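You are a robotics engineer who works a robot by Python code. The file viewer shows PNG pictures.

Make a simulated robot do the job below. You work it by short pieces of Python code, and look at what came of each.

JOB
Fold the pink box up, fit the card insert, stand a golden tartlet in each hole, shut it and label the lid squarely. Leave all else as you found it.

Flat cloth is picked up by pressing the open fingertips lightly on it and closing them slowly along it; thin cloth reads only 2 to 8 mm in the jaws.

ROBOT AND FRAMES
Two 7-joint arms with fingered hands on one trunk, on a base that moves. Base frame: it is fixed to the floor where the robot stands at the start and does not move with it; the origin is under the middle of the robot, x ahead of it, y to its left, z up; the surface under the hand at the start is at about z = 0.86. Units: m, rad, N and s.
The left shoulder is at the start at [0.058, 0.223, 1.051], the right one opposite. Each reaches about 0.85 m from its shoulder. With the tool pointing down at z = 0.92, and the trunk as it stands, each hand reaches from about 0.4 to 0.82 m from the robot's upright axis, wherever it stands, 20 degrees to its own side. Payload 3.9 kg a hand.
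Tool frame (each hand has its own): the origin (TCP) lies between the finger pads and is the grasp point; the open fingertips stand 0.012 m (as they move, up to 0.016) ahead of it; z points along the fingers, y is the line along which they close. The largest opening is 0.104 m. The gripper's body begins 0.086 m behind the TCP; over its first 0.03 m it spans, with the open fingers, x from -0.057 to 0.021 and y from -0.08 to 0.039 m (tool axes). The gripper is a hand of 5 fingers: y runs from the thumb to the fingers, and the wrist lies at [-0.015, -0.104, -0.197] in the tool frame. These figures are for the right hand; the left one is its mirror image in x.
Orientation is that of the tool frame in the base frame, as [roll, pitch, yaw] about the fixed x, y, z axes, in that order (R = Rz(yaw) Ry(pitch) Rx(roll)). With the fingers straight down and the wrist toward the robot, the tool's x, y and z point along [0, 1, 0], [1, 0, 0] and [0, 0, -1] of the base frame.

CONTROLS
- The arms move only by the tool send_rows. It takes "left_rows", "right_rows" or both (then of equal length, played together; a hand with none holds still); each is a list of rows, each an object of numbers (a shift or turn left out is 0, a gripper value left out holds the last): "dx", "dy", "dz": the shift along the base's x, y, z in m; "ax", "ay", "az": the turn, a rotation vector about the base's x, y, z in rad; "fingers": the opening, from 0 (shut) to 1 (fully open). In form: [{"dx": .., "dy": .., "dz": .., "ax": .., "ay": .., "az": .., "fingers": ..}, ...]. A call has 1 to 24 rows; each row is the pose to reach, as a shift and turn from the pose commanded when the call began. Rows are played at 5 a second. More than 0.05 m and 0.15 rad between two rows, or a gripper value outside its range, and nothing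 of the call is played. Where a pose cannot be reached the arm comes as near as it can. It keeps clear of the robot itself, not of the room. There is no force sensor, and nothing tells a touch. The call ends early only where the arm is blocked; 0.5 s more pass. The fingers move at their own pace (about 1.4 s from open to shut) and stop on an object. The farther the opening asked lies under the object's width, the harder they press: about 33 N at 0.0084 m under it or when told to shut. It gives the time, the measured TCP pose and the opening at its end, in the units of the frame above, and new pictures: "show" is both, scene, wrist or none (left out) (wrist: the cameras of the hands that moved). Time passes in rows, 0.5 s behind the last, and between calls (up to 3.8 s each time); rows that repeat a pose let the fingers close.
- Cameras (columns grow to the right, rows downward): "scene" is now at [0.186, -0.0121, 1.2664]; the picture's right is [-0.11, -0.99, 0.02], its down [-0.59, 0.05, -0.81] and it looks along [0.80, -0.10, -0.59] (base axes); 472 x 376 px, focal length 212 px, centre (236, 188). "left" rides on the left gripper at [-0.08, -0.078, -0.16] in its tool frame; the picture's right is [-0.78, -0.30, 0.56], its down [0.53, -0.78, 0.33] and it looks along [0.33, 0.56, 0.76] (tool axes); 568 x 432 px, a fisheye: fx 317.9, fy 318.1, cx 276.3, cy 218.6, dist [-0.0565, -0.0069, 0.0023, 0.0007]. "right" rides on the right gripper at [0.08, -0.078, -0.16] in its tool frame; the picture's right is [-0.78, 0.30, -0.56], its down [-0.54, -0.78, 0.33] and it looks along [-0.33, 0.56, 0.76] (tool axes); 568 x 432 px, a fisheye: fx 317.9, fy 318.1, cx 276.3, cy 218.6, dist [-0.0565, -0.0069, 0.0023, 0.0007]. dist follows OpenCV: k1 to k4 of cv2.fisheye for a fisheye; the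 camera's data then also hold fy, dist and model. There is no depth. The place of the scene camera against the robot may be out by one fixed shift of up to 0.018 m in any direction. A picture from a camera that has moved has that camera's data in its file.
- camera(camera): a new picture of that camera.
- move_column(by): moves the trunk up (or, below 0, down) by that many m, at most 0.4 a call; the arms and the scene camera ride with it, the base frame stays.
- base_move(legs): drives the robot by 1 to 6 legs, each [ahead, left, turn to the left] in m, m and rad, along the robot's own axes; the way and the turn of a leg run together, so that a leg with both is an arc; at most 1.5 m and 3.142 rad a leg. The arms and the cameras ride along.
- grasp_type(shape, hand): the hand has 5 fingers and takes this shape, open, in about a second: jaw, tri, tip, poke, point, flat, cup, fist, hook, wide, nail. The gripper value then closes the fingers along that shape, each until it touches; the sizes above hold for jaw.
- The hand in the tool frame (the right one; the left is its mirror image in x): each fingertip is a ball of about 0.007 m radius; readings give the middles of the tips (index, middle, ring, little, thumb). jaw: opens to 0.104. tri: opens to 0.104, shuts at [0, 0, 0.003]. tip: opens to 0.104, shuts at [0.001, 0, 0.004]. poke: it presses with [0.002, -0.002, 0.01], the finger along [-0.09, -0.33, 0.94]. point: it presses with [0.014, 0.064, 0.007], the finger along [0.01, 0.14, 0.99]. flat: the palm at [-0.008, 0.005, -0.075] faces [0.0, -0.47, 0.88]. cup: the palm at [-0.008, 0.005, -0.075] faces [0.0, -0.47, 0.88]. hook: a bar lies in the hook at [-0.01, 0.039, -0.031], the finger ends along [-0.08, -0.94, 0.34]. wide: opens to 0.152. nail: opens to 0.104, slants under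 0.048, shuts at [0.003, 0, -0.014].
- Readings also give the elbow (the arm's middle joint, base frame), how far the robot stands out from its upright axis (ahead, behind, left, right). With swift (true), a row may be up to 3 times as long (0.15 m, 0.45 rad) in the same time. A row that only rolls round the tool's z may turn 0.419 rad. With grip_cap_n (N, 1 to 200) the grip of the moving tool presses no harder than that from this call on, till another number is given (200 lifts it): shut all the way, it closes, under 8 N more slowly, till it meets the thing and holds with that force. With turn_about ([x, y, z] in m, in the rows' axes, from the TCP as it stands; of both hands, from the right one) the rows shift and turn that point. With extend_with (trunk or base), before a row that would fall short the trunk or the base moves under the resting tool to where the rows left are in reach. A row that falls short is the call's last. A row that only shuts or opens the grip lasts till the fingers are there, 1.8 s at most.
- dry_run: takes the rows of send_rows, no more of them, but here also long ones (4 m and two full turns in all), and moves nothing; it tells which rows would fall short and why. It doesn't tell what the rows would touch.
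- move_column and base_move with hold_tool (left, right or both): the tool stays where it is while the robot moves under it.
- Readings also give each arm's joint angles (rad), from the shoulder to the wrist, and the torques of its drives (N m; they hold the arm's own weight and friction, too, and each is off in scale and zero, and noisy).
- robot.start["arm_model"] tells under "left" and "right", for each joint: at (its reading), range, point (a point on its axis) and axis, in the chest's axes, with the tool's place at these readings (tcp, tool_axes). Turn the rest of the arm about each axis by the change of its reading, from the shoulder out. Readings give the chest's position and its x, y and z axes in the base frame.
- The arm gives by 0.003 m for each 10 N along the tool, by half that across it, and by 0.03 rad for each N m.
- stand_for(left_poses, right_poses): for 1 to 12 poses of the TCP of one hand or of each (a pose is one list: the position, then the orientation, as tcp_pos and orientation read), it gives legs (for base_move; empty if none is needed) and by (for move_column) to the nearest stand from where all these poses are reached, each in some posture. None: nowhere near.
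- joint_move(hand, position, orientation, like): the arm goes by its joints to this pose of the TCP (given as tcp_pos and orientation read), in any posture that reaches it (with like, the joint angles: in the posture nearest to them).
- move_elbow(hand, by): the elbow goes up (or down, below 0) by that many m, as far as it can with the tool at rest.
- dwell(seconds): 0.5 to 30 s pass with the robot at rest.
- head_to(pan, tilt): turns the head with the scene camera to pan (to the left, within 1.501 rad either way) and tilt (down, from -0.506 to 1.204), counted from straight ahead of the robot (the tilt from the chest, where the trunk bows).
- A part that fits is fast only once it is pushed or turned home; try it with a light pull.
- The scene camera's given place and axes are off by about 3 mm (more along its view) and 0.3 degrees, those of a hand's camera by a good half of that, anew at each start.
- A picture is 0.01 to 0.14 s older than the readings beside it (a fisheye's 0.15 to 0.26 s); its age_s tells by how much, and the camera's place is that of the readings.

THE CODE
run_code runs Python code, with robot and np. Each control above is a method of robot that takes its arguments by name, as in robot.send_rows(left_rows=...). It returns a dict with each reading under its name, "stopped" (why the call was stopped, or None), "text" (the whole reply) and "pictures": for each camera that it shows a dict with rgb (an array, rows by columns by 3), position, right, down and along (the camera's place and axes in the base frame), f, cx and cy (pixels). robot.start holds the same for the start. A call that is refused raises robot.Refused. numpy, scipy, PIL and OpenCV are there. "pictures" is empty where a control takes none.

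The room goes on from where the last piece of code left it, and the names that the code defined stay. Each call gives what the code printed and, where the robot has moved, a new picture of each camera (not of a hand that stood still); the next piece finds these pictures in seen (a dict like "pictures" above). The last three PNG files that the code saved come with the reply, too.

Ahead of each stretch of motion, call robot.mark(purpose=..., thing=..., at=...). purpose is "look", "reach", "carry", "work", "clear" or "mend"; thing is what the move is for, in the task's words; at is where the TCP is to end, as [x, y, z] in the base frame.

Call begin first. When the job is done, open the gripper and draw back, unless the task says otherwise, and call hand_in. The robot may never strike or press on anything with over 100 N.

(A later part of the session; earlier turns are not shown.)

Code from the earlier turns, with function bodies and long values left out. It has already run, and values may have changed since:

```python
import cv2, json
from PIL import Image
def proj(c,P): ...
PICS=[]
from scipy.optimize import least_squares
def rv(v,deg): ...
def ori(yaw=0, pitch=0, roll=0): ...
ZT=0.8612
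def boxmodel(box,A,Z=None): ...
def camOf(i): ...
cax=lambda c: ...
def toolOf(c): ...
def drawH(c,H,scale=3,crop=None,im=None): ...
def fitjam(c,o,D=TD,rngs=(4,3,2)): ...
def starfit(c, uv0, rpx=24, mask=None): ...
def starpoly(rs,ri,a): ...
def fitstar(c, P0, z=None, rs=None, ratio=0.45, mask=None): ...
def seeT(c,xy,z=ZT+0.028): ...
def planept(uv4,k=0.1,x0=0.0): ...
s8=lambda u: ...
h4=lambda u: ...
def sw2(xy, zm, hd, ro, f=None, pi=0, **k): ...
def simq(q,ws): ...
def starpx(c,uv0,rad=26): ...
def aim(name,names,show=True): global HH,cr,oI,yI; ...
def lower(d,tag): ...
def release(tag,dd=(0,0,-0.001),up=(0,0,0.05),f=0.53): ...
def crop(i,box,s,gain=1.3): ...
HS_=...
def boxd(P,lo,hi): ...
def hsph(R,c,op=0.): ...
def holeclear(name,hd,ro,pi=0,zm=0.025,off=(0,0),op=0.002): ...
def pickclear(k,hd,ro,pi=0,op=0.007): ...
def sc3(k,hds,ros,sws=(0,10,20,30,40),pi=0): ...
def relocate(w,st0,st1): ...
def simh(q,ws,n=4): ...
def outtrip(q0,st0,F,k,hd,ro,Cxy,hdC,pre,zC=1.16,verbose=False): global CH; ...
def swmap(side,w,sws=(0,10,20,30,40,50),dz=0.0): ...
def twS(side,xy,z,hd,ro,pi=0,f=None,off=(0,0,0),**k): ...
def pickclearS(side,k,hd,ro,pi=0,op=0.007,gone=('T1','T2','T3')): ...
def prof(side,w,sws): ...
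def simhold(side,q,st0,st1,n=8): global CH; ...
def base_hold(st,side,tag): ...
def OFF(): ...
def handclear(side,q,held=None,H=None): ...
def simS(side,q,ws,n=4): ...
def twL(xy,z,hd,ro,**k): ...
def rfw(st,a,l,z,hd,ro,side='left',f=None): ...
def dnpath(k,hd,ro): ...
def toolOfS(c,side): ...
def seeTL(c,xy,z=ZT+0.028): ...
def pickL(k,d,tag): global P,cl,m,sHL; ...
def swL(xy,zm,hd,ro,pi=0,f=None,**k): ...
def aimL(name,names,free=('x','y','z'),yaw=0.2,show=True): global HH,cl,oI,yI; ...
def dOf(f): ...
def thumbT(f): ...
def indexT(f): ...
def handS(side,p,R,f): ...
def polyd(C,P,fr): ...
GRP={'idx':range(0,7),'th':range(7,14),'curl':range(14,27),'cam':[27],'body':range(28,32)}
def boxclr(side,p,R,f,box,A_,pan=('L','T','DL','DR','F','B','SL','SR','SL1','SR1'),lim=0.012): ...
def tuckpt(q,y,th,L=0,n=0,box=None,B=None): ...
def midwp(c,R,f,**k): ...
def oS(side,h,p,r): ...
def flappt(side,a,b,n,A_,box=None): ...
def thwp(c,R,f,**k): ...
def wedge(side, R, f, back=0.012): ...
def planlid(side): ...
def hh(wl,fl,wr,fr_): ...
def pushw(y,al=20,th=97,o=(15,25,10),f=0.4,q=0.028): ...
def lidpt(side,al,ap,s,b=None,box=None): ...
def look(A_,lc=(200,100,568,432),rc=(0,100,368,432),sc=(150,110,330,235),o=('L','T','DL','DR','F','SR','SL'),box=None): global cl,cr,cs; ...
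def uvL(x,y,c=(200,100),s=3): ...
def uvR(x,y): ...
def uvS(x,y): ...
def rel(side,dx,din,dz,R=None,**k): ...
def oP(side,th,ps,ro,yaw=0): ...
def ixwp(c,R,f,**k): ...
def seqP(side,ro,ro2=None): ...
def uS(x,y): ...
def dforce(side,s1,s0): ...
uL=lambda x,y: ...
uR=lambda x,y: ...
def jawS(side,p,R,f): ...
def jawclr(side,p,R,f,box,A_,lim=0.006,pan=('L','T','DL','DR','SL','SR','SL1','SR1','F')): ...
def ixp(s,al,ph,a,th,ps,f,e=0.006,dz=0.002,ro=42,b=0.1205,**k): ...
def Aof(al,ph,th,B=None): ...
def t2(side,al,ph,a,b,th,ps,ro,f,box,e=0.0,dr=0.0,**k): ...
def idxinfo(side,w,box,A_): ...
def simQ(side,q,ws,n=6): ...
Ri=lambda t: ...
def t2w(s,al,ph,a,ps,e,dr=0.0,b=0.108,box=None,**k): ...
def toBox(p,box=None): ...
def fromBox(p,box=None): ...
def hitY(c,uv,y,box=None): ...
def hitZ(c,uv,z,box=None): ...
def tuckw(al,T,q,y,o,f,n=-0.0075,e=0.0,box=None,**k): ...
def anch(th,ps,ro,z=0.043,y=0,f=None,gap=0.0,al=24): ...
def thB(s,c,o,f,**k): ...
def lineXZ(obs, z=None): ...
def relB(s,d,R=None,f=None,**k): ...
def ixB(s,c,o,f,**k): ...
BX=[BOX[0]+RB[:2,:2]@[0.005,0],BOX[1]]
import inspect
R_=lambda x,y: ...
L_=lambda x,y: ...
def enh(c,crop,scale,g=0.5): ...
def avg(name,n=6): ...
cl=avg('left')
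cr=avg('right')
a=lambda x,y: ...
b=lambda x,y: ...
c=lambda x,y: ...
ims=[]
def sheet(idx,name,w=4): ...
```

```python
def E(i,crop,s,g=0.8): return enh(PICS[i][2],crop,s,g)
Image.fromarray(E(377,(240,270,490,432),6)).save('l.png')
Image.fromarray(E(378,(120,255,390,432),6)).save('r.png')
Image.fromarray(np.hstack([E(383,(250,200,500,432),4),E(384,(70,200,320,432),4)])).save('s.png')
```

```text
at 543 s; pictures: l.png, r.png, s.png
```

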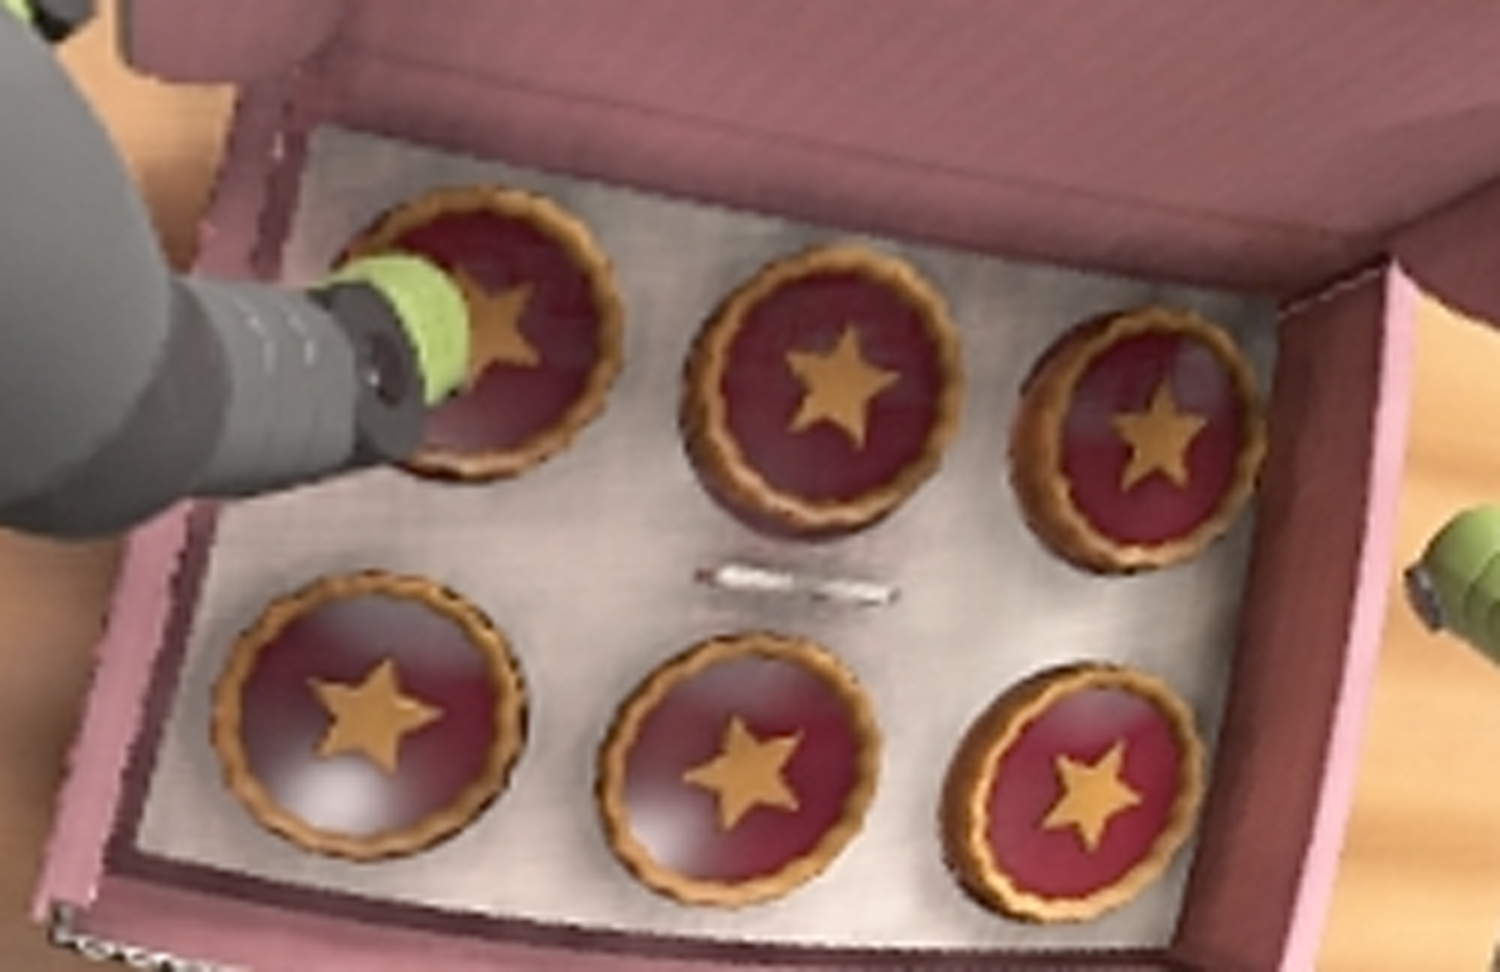

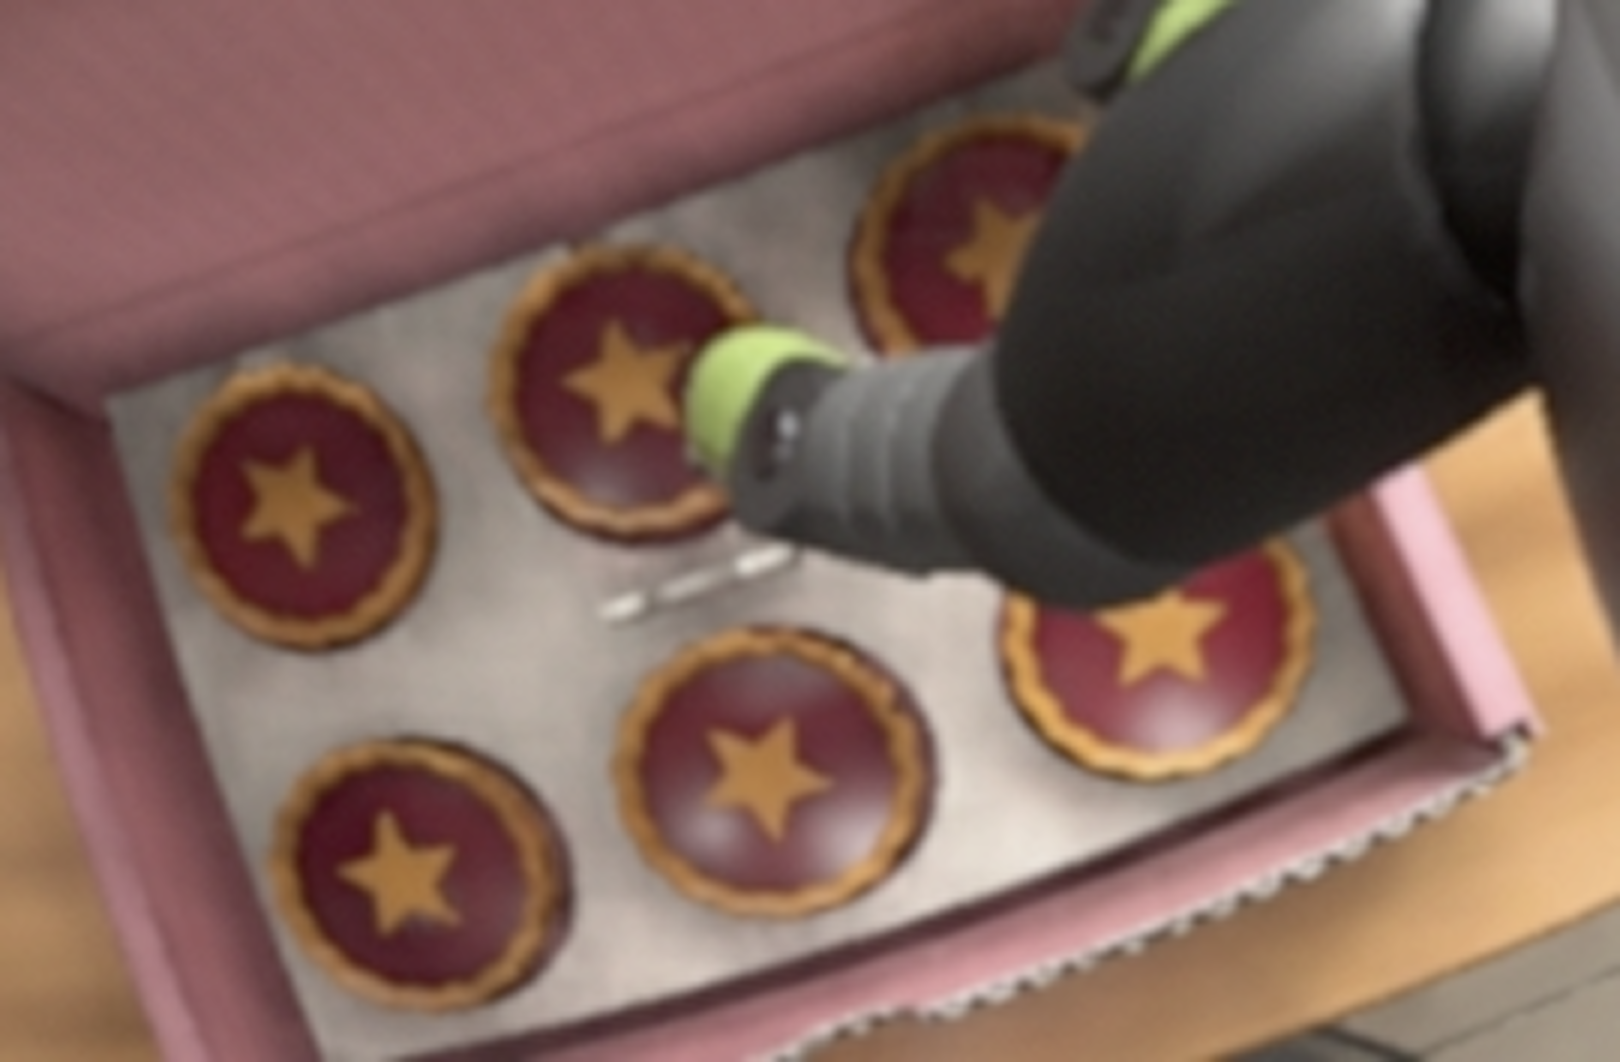

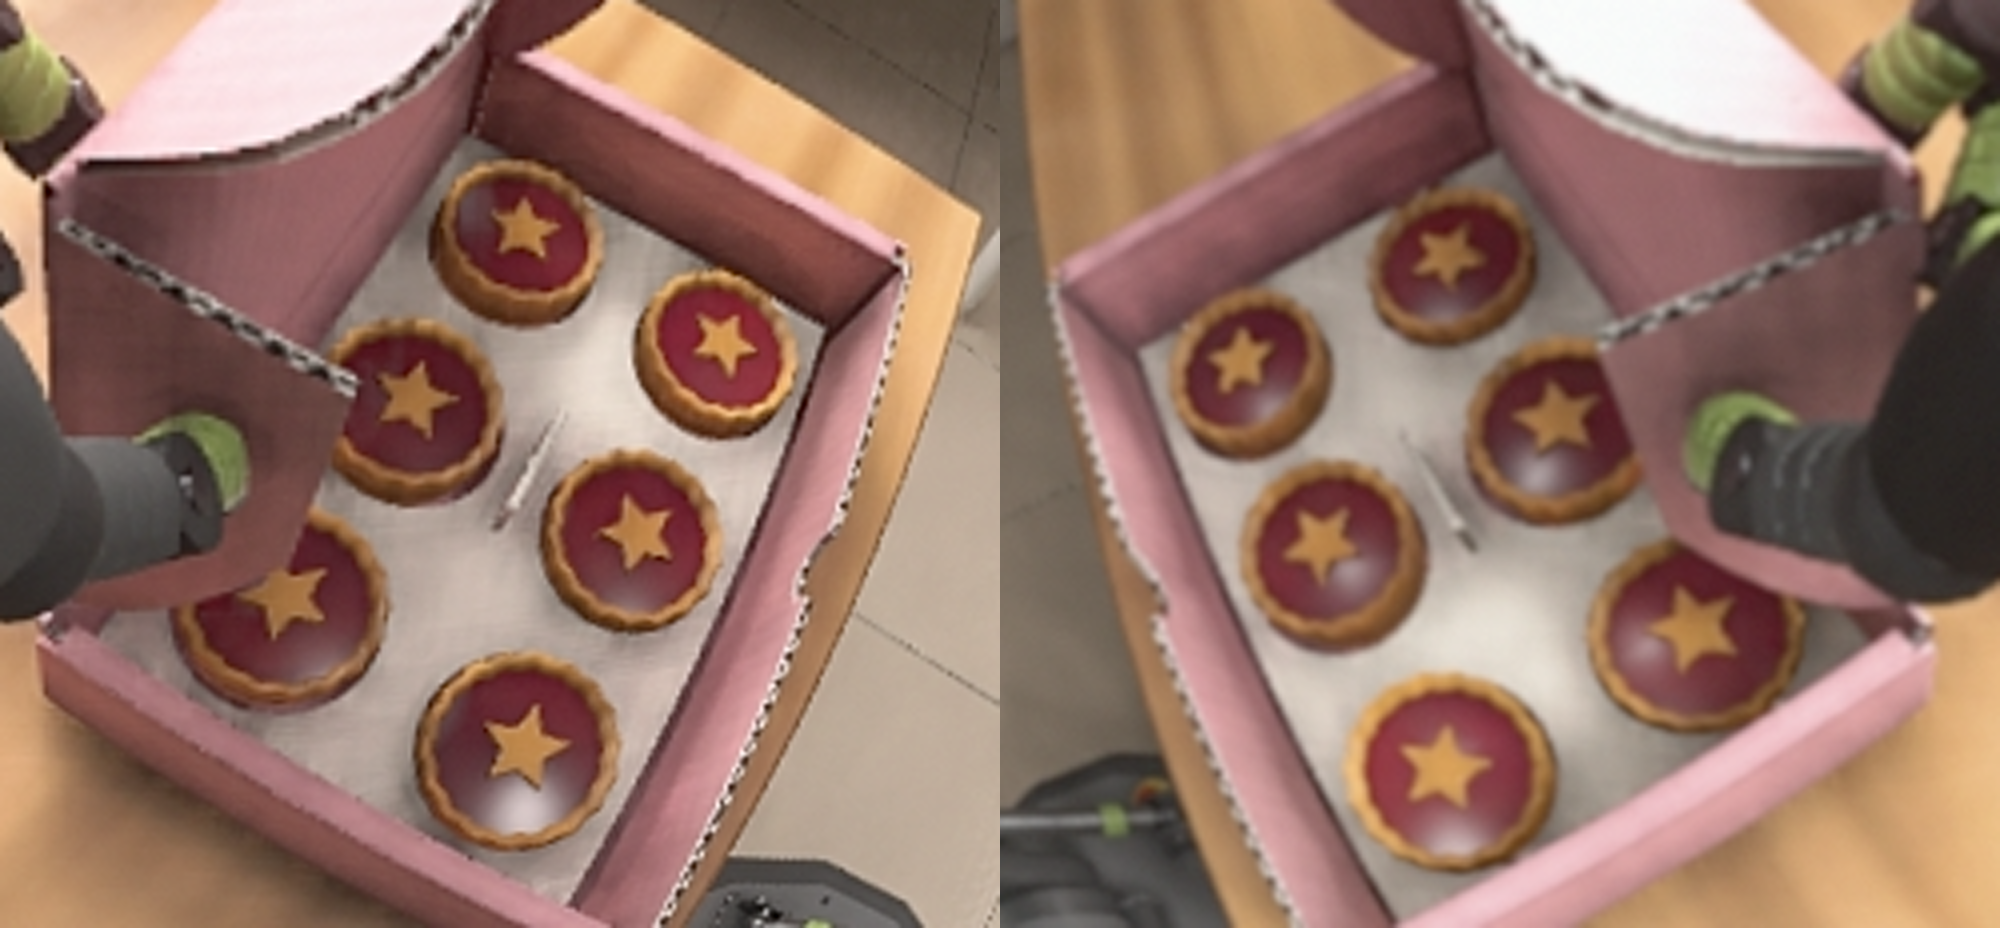

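```python
from scipy.spatial.transform import Rotation as Rot
C={i:camOf(i) for i in (377,378,383,384)}
U={377:lambda x,y:uvL(x,y,(240,270),6),378:lambda x,y:uvL(x,y,(120,255),6),383:lambda x,y:uvL(x,y,(250,200),4),384:lambda x,y:uvL(x-1000,y,(70,200),4)}
ob=[(377,'iBL',318,124),(377,'iFL',137,850),(377,'iBR',1277,298),(377,'iFR',1170,947),(377,'rFLi',88,905),(377,'rBRi',1388,262),(377,'tL',715,572),(377,'tR',897,594),(377,'tLb',697,575),
(377,'sBM',842,385),(377,'sBR',1160,437),(377,'sFL',372,717),(377,'sFM',748,772),(377,'sFR',1093,795),
(378,'iBL',106,398),(378,'iFR',1410,720),(378,'rFRi',1487,738),(378,'tL',600,612),(378,'sBL',297,505),(378,'sBM',628,383),(378,'sFL',400,877),(378,'sFM',768,775),
(383,'iBR',472,138),(383,'iFR',827,328),(383,'rBRi',517,58),(383,'rFRi',891,262),(383,'tL',503,515),(383,'tLb',495,530),(383,'tR',565,410),(383,'sBR',527,230),(383,'sFR',727,345),(383,'sBM',420,400),(383,'sFM',638,535),(383,'sFL',530,748),
(384,'iBL',1497,152),(384,'iFL',1138,350),(384,'rFLi',1068,280),(384,'rBRi',1898,632),(384,'tR',1460,535),(384,'sBL',1448,258),(384,'sFL',1242,360),(384,'sBM',1555,418),(384,'sFM',1323,545),(384,'sBR',1692,628),(384,'sFR',1447,770)]
names=sorted(set(o[1] for o in ob))
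def camd(c,d):
    c=dict(c); Rm=Rot.from_rotvec(d[3:]).as_matrix(); c['position']=np.array(c['position'])+d[:3]
    for k in('right','down','along'): c[k]=Rm@np.array(c[k])
    return c
init={'iBL':(.073,.108,.013),'iFL':(-.073,.108,.013),'iBR':(.073,-.108,.013),'iFR':(-.073,-.108,.013),'rFLi':(-.075,.113,.055),'rBRi':(.075,-.113,.055),'rFRi':(-.075,-.113,.055),'tL':(0,.02,.03),'tR':(0,-.02,.03),'tLb':(0,.02,.013),
'sBL':(.038,.0715,.022),'sBM':(.038,0,.022),'sBR':(.038,-.0715,.022),'sFL':(-.038,.0715,.022),'sFM':(-.038,0,.022),'sFR':(-.038,-.0715,.022)}
ks=list(C)
def un(x):
    P={n:x[3*i:3*i+3] for i,n in enumerate(names)}; o=3*len(names)
    bx={377:[x[o:o+2],x[o+2]],383:[x[o+3:o+5],x[o+5]]}; bx[378]=bx[377]; bx[384]=bx[383]
    D={k:x[o+6+6*j:o+12+6*j] for j,k in enumerate(ks)}
    return P,bx,D
def f(x):
    P,bx,D=un(x); r=[]
    cc={k:camd(C[k],D[k]) for k in ks}
    for i,n,u,v in ob: r+=list(np.ravel(proj(cc[i],fromBox(P[n],bx[i])))-U[i](u,v))
    for k in ks: r+=list(D[k][:3]/0.002*0.5)+list(D[k][3:]/0.01*0.5)
    # gauge: roll corners symmetric
    a,b,c_=P['rFLi'],P['rBRi'],P['rFRi']
    r+=list(np.r_[a[0]+b[0],a[1]+b[1],b[1]-c_[1],a[0]-c_[0],a[2]-b[2],a[2]-c_[2]]/0.0005)
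    return np.array(r)
x0=np.r_[np.ravel([init[n] for n in names]),0.12,0.23,4,0.12,0.23,4,np.zeros(24)]
so=least_squares(f,x0,x_scale=np.r_[np.ones(3*len(names))*.001,.001,.001,1,.001,.001,1,np.tile([.001]*3+[.005]*3,4)],loss='soft_l1')
P_,bx,D=un(so.x)
for n in names: print(n,(P_[n]*1000).round(1))
print(bx[377],bx[383]); print(np.hypot(*so.fun[:2*len(ob)].reshape(-1,2).T).round(1))
```

```text
iBL [ 75.4 105.7  15. ]
iBR [  73.9 -105.1   18.7]
iFL [-68.6 106.2  15. ]
iFR [ -70.  -108.8   14.5]
rBRi [  74.8 -113.    51.7]
rFLi [-74.8 113.   51.7]
rFRi [ -74.8 -113.    51.7]
sBL [41.1 67.9 23.9]
sBM [42.5 -1.7 25.3]
sBR [ 40.5 -74.9  24.9]
sFL [-33.6  72.5  24.4]
sFM [-34.    0.9  22.9]
sFR [-34.6 -74.3  23.2]
tL [ 4.2 17.4 25.8]
tLb [ 3.6 15.8 12. ]
tR [  3.2 -19.9  28.1]
[array([0.1172, 0.2315]), np.float64(4.052949916194284)] [array([0.1194, 0.2279]), np.float64(3.982337711146333)]
[0.1 0.  0.1 0.5 0.  0.8 0.8 0.4 0.2 0.2 0.2 0.2 0.1 0.2 0.2 0.1 0.2 0.3 0.2 0.4 0.1 0.4 0.1 0.5 3.8 0.2 0.6 0.2 0.5 0.6 0.4 0.4 0.5 0.7 0.2 0.  0.1 0.4 0.7
 0.2 0.4 0.1 0.4 0.3 0.5]
at 543 s; pictures: none, as the robot has not moved
```

```python
for i in (301,302,303,378,384,387,390,346,361,372,337,263,265,377,345):
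    c=camOf(i); print(i, toBox(c['position'],[np.array([0.146,0.262]),0] if i<340 else bx[377]).round(3))
Image.fromarray(E(303,(230,220,420,432),5,0.6)).save('l.png')
Image.fromarray(E(302,(230,220,420,432),5,0.6)).save('s.png')
Image.fromarray(np.hstack([E(378,(320,320,390,400),10,0.6),E(384,(190,330,320,432),8,0.6)[:800]])).save('r.png')
```

```text
301 [ 0.002 -0.149  0.232]
302 [ 0.002 -0.148  0.203]
303 [-0.005 -0.15   0.249]
378 [-0.033 -0.049  0.366]
384 [ 0.022 -0.189  0.327]
387 [-0.148 -0.19   0.191]
390 [-0.146 -0.209  0.189]
346 [-0.003 -0.131  0.379]
361 [ 0.004 -0.049  0.35 ]
372 [-0.022 -0.104  0.367]
337 [-0.064 -0.204  0.277]
263 [0.015 0.144 0.237]
265 [0.012 0.148 0.202]
377 [-0.015  0.119  0.365]
345 [-0.01   0.221  0.38 ]
at 543 s; pictures: l.png, s.png, r.png
```

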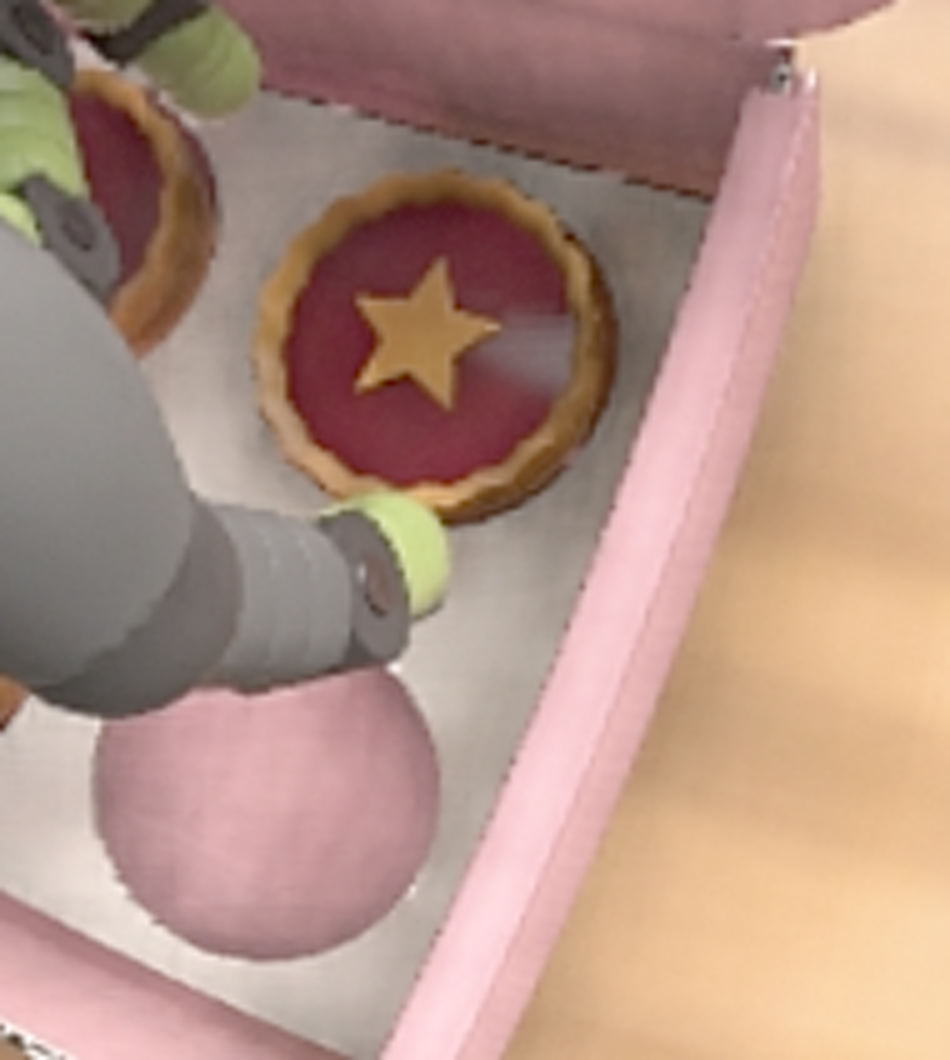

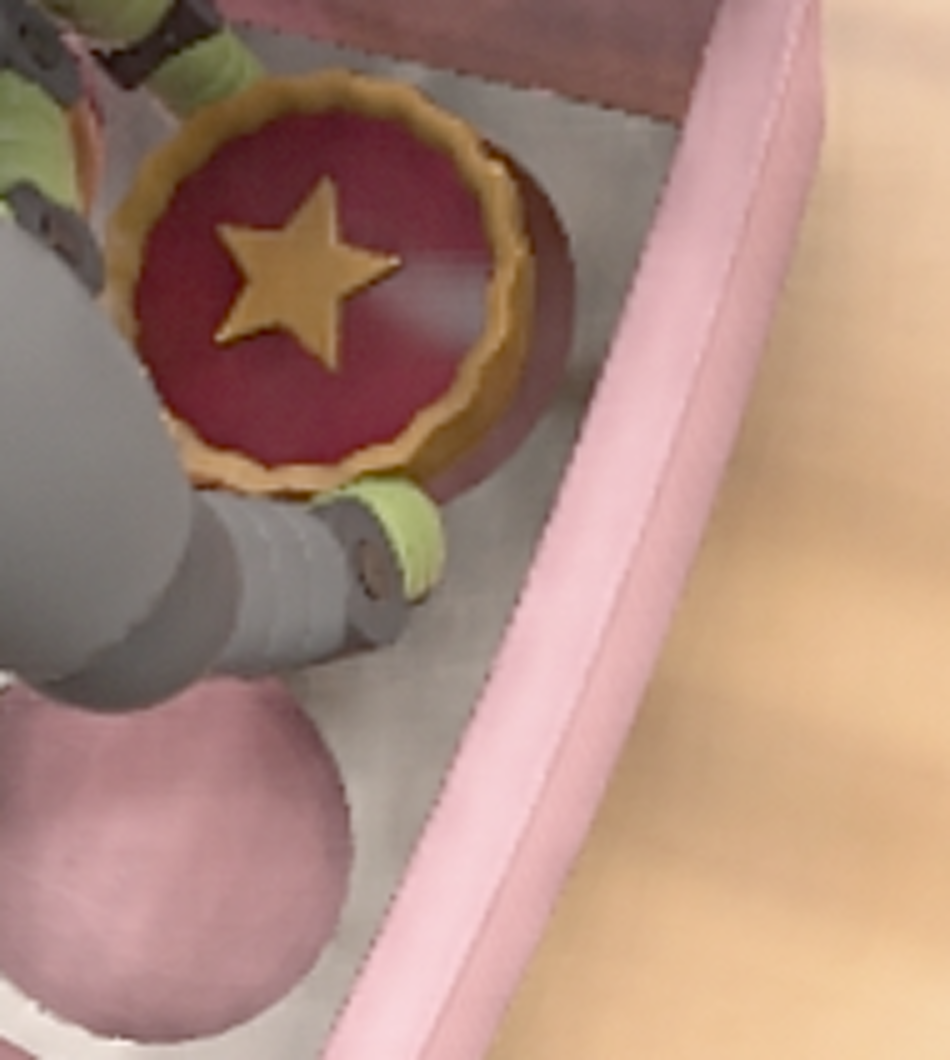

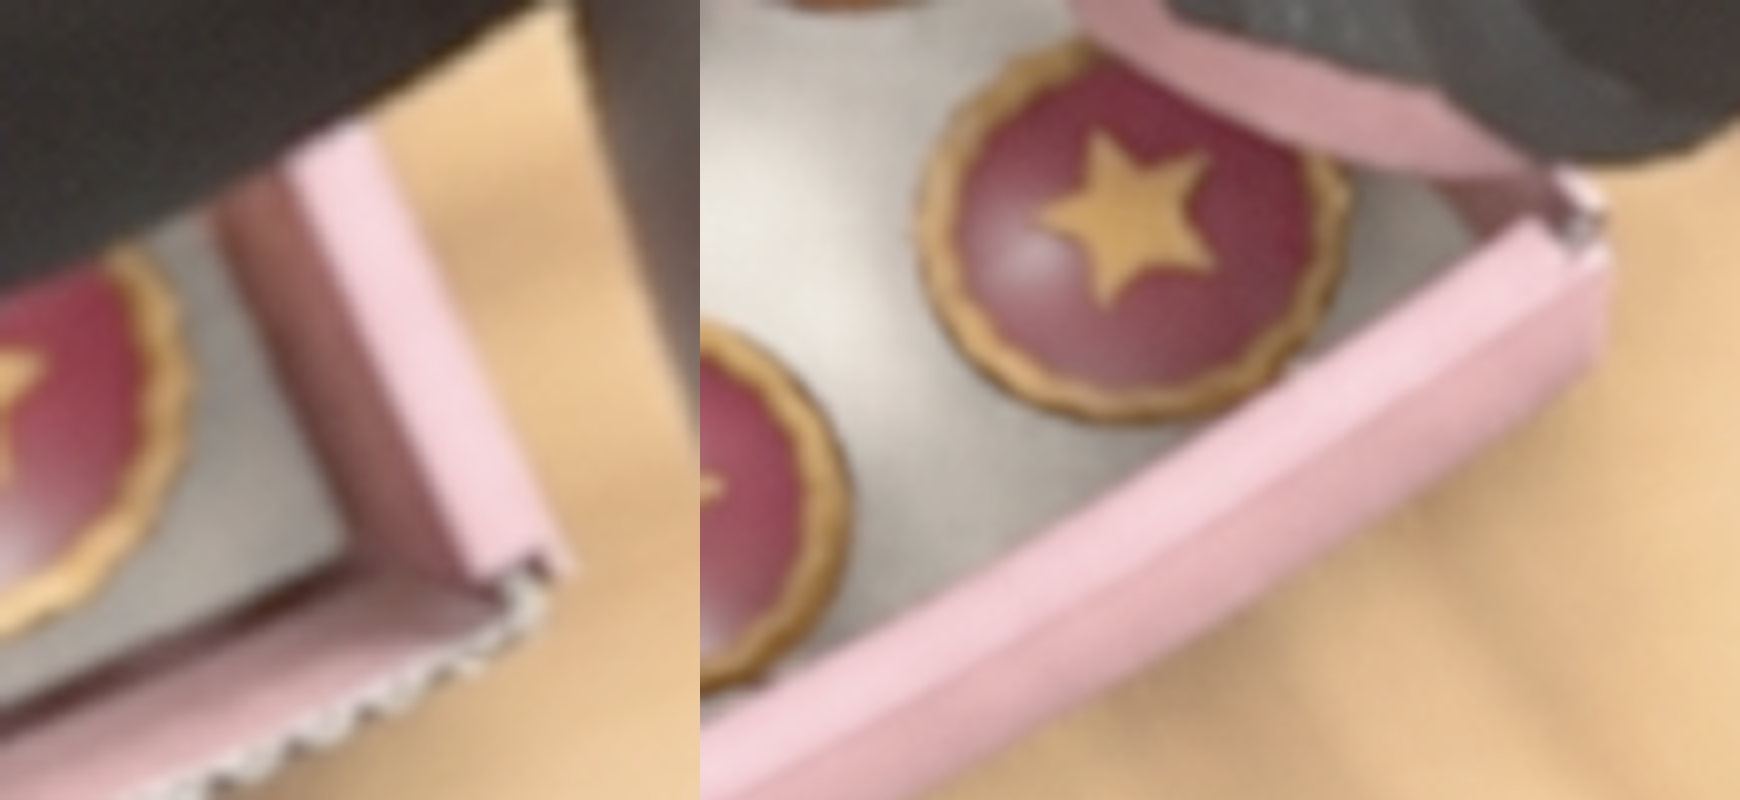

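```python
print(toBox(camOf(371)['position'],bx[377]).round(3), toBox(camOf(375)['position'],bx[377]).round(3), toBox(camOf(374)['position'],bx[377]).round(3),toBox(camOf(381)['position'],bx[377]).round(3),toBox(camOf(380)['position'],bx[377]).round(3))
Image.fromarray(np.hstack([E(371,(250,350,350,432),9,0.7),E(372,(200,350,300,432),9,0.7)])).save('l.png')
Image.fromarray(E(346,(150,290,260,432),8,0.7)).save('r.png')
sheet([348,349,351,352,354,355,357,358,363,364,365,366,374,375,380,381],'s.png')
```

```text
[-0.003  0.171  0.368] [-0.022 -0.056  0.351] [-0.01   0.126  0.353] [ 0.035 -0.241  0.329] [0.031 0.222 0.332]
at 543 s; pictures: l.png, r.png, s.png
```

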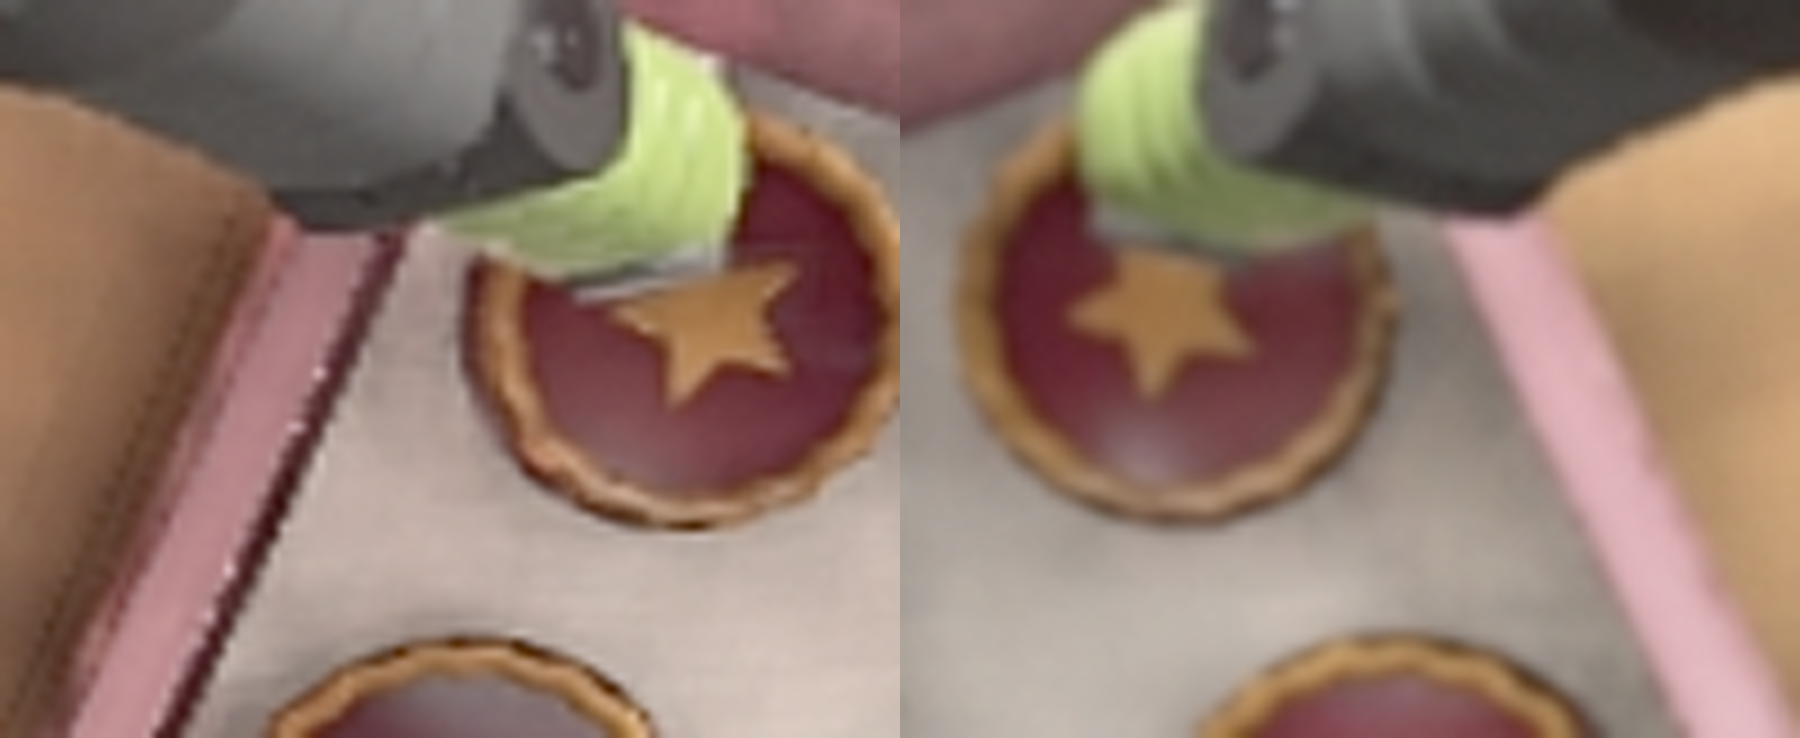

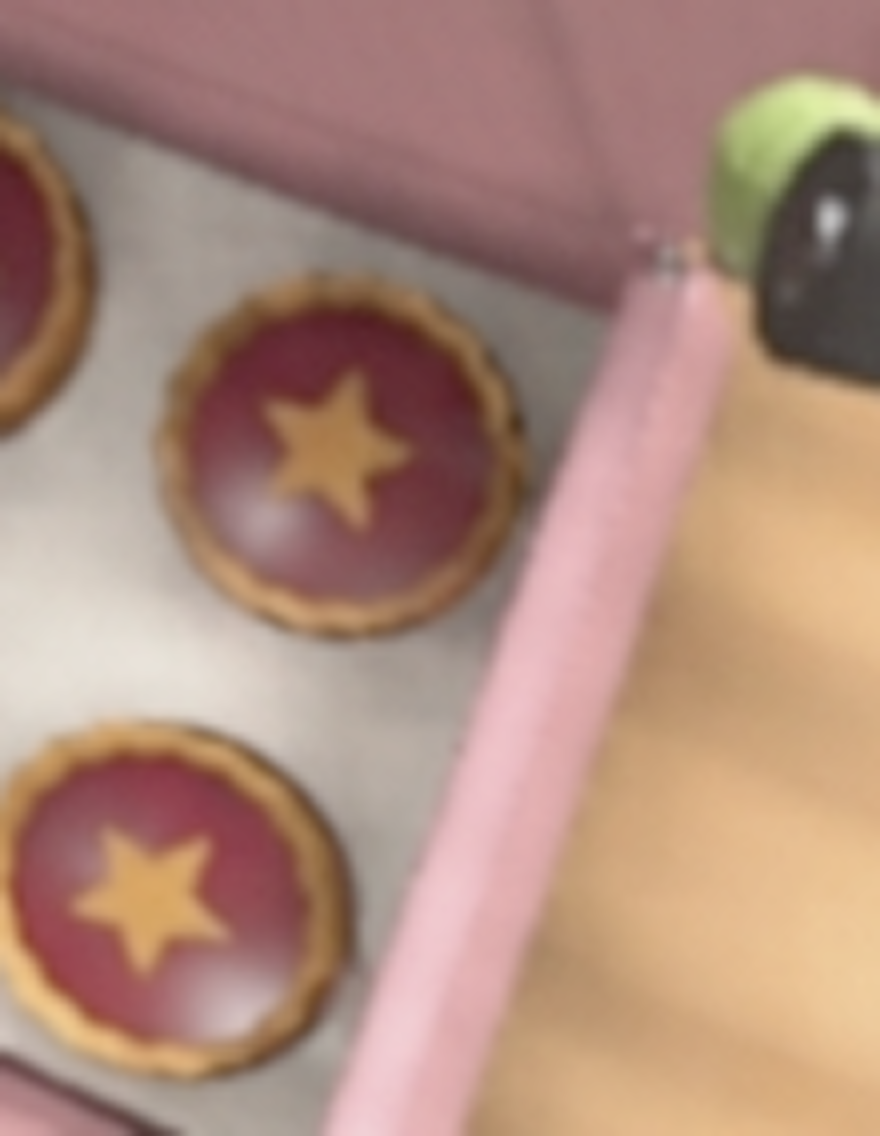

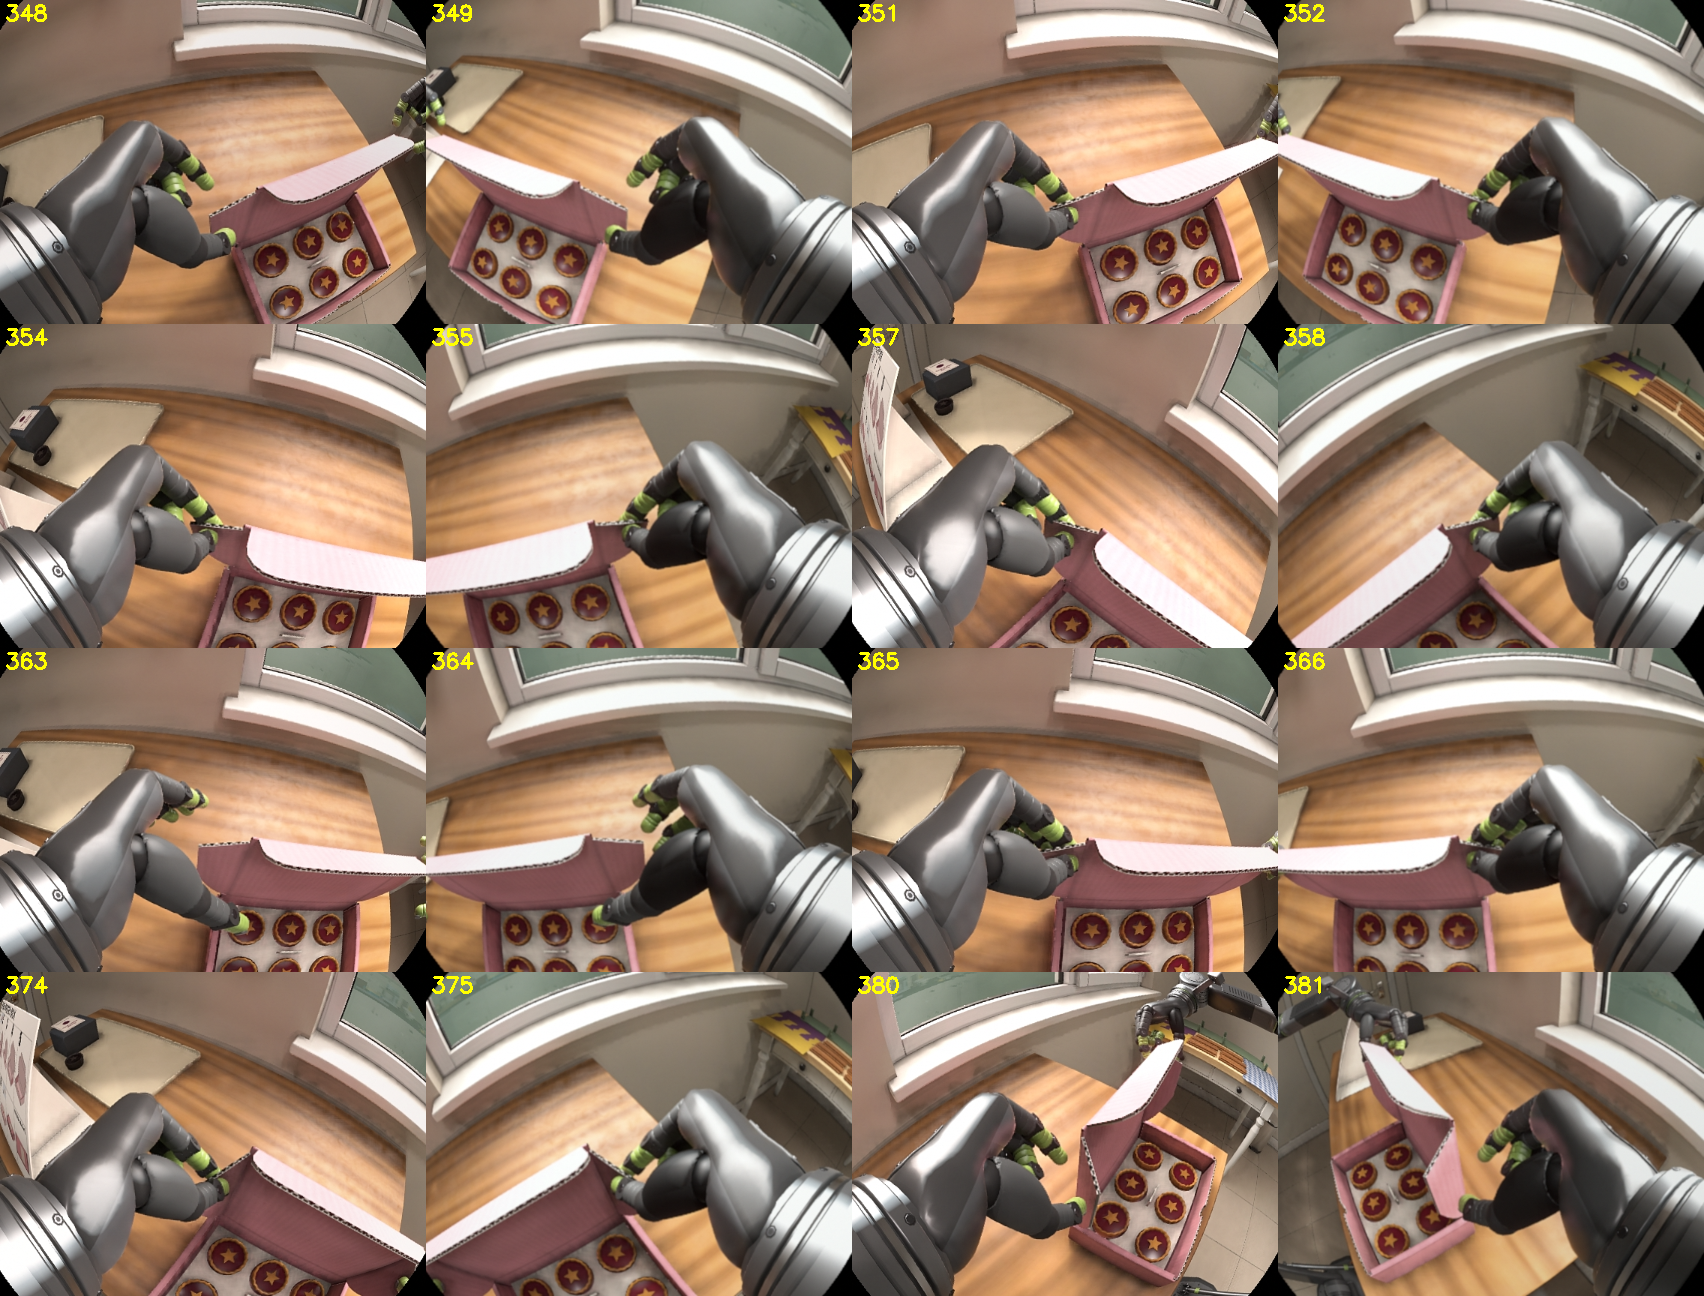

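```python
print(np.round(HS_,3)); print(GRP); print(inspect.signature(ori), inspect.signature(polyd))
BOX=[np.array([0.1210,0.2293]),4.15]; RB=rv([0,0,1],BOX[1])
def mkclr(A_,box=None):
    box=box or BOX; P,fr=boxmodel(box,A_)
    TC=np.array([P_[k][:2] for k in ('sBL','sBM','sBR','sFL','sFM','sFR')])
    def clr(side,p,R,f,skip=()):
        C,r=handS(side,p,R,f); sx=-1 if side=='left' else 1
        C=np.vstack([C,p+R@np.array([0.08*sx,-0.078,-0.17])]); r=np.r_[r,0.035]
        out={k:polyd(C,P[k],fr[k])-r for k in ('L','T','DL','DR','F','SL','SR','SL1','SR1','SL2','SR2')}
        out['tab']=C[:,2]-r-ZT
        return out
    return clr
clr=mkclr(Aof(42,80,55,90))
# A: left pinch, index behind FL tartlet, thumb outside left wall
res=[]
for al in (42,46,50):
    clr=mkclr(Aof(al,80,55,90)); best=[]
    for xi in (-0.034,-0.028):
      for xt in (-0.07,-0.05,-0.034,-0.015):
        for zt in (0.015,0.025,0.035,0.045):
            ci=fromBox([xi,0.038,0.024]); ct=fromBox([xt,0.128,zt]); d=np.linalg.norm(ci-ct); f=(d-0.0135)/0.105
            if f>0.95: continue
            y=(ci-ct)/d; z0=np.array([0,0,-1.]); z0-=y*(y@z0); z0/=np.linalg.norm(z0)
            for tilt in range(0,60,5):
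                z=rv(y,tilt)@z0; R=np.array([np.cross(y,z),y,z]).T
                w=ixwp(ci,R,f); o=clr('left',w['p'],R,f)
                o['SL'][7:14]+=0.02; o['SL1'][7:14]+=0.02;o['SL2'][7:14]+=0.02; o['tab'][0]+=1;o['tab'][7]+=0.005
                m={k:v.min() for k,v in o.items()}; k=min(m,key=m.get)
                best.append((round(m[k]*1000,1),k,int(o[k].argmin()),xi,xt,zt,tilt,z.round(2)))
    best.sort(key=lambda x:-x[0]); print(al); [print(b) for b in best[:4]]
```

```text
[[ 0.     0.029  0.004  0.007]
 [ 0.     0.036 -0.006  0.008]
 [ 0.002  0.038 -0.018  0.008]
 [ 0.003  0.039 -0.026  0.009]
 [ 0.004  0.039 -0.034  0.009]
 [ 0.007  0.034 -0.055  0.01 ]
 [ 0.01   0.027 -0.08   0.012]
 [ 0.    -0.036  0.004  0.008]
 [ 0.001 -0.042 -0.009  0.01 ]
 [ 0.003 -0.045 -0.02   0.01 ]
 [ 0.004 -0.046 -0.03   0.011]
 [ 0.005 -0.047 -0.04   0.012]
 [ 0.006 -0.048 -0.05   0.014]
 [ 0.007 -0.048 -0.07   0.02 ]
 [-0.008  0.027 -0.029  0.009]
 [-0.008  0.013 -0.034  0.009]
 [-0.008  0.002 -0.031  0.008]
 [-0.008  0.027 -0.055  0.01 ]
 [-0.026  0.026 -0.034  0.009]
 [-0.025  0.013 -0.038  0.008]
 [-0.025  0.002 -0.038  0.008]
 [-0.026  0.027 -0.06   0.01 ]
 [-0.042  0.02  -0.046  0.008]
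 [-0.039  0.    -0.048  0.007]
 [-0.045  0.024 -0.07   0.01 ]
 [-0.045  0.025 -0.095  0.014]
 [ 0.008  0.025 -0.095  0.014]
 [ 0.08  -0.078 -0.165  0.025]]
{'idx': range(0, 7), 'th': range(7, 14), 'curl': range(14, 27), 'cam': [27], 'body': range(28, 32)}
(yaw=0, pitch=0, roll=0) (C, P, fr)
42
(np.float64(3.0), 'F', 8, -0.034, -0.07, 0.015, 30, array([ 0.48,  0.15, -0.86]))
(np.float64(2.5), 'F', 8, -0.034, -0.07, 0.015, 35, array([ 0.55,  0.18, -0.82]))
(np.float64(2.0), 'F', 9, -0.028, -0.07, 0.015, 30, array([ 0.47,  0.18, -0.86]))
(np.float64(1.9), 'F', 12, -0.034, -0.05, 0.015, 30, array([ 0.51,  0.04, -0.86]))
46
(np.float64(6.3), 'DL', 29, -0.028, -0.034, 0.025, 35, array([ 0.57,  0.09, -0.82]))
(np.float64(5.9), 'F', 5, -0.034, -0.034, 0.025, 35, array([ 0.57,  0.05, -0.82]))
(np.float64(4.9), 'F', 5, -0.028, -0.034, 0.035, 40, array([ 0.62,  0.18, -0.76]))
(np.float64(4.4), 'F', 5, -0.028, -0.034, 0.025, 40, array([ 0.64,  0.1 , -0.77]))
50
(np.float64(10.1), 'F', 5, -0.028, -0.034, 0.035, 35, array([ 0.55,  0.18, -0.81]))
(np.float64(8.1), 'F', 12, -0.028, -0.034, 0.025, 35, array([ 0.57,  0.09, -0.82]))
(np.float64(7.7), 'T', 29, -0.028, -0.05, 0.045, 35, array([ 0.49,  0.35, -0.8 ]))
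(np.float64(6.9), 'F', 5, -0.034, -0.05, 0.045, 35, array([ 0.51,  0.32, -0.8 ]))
at 543 s; pictures: none, as the robot has not moved
```

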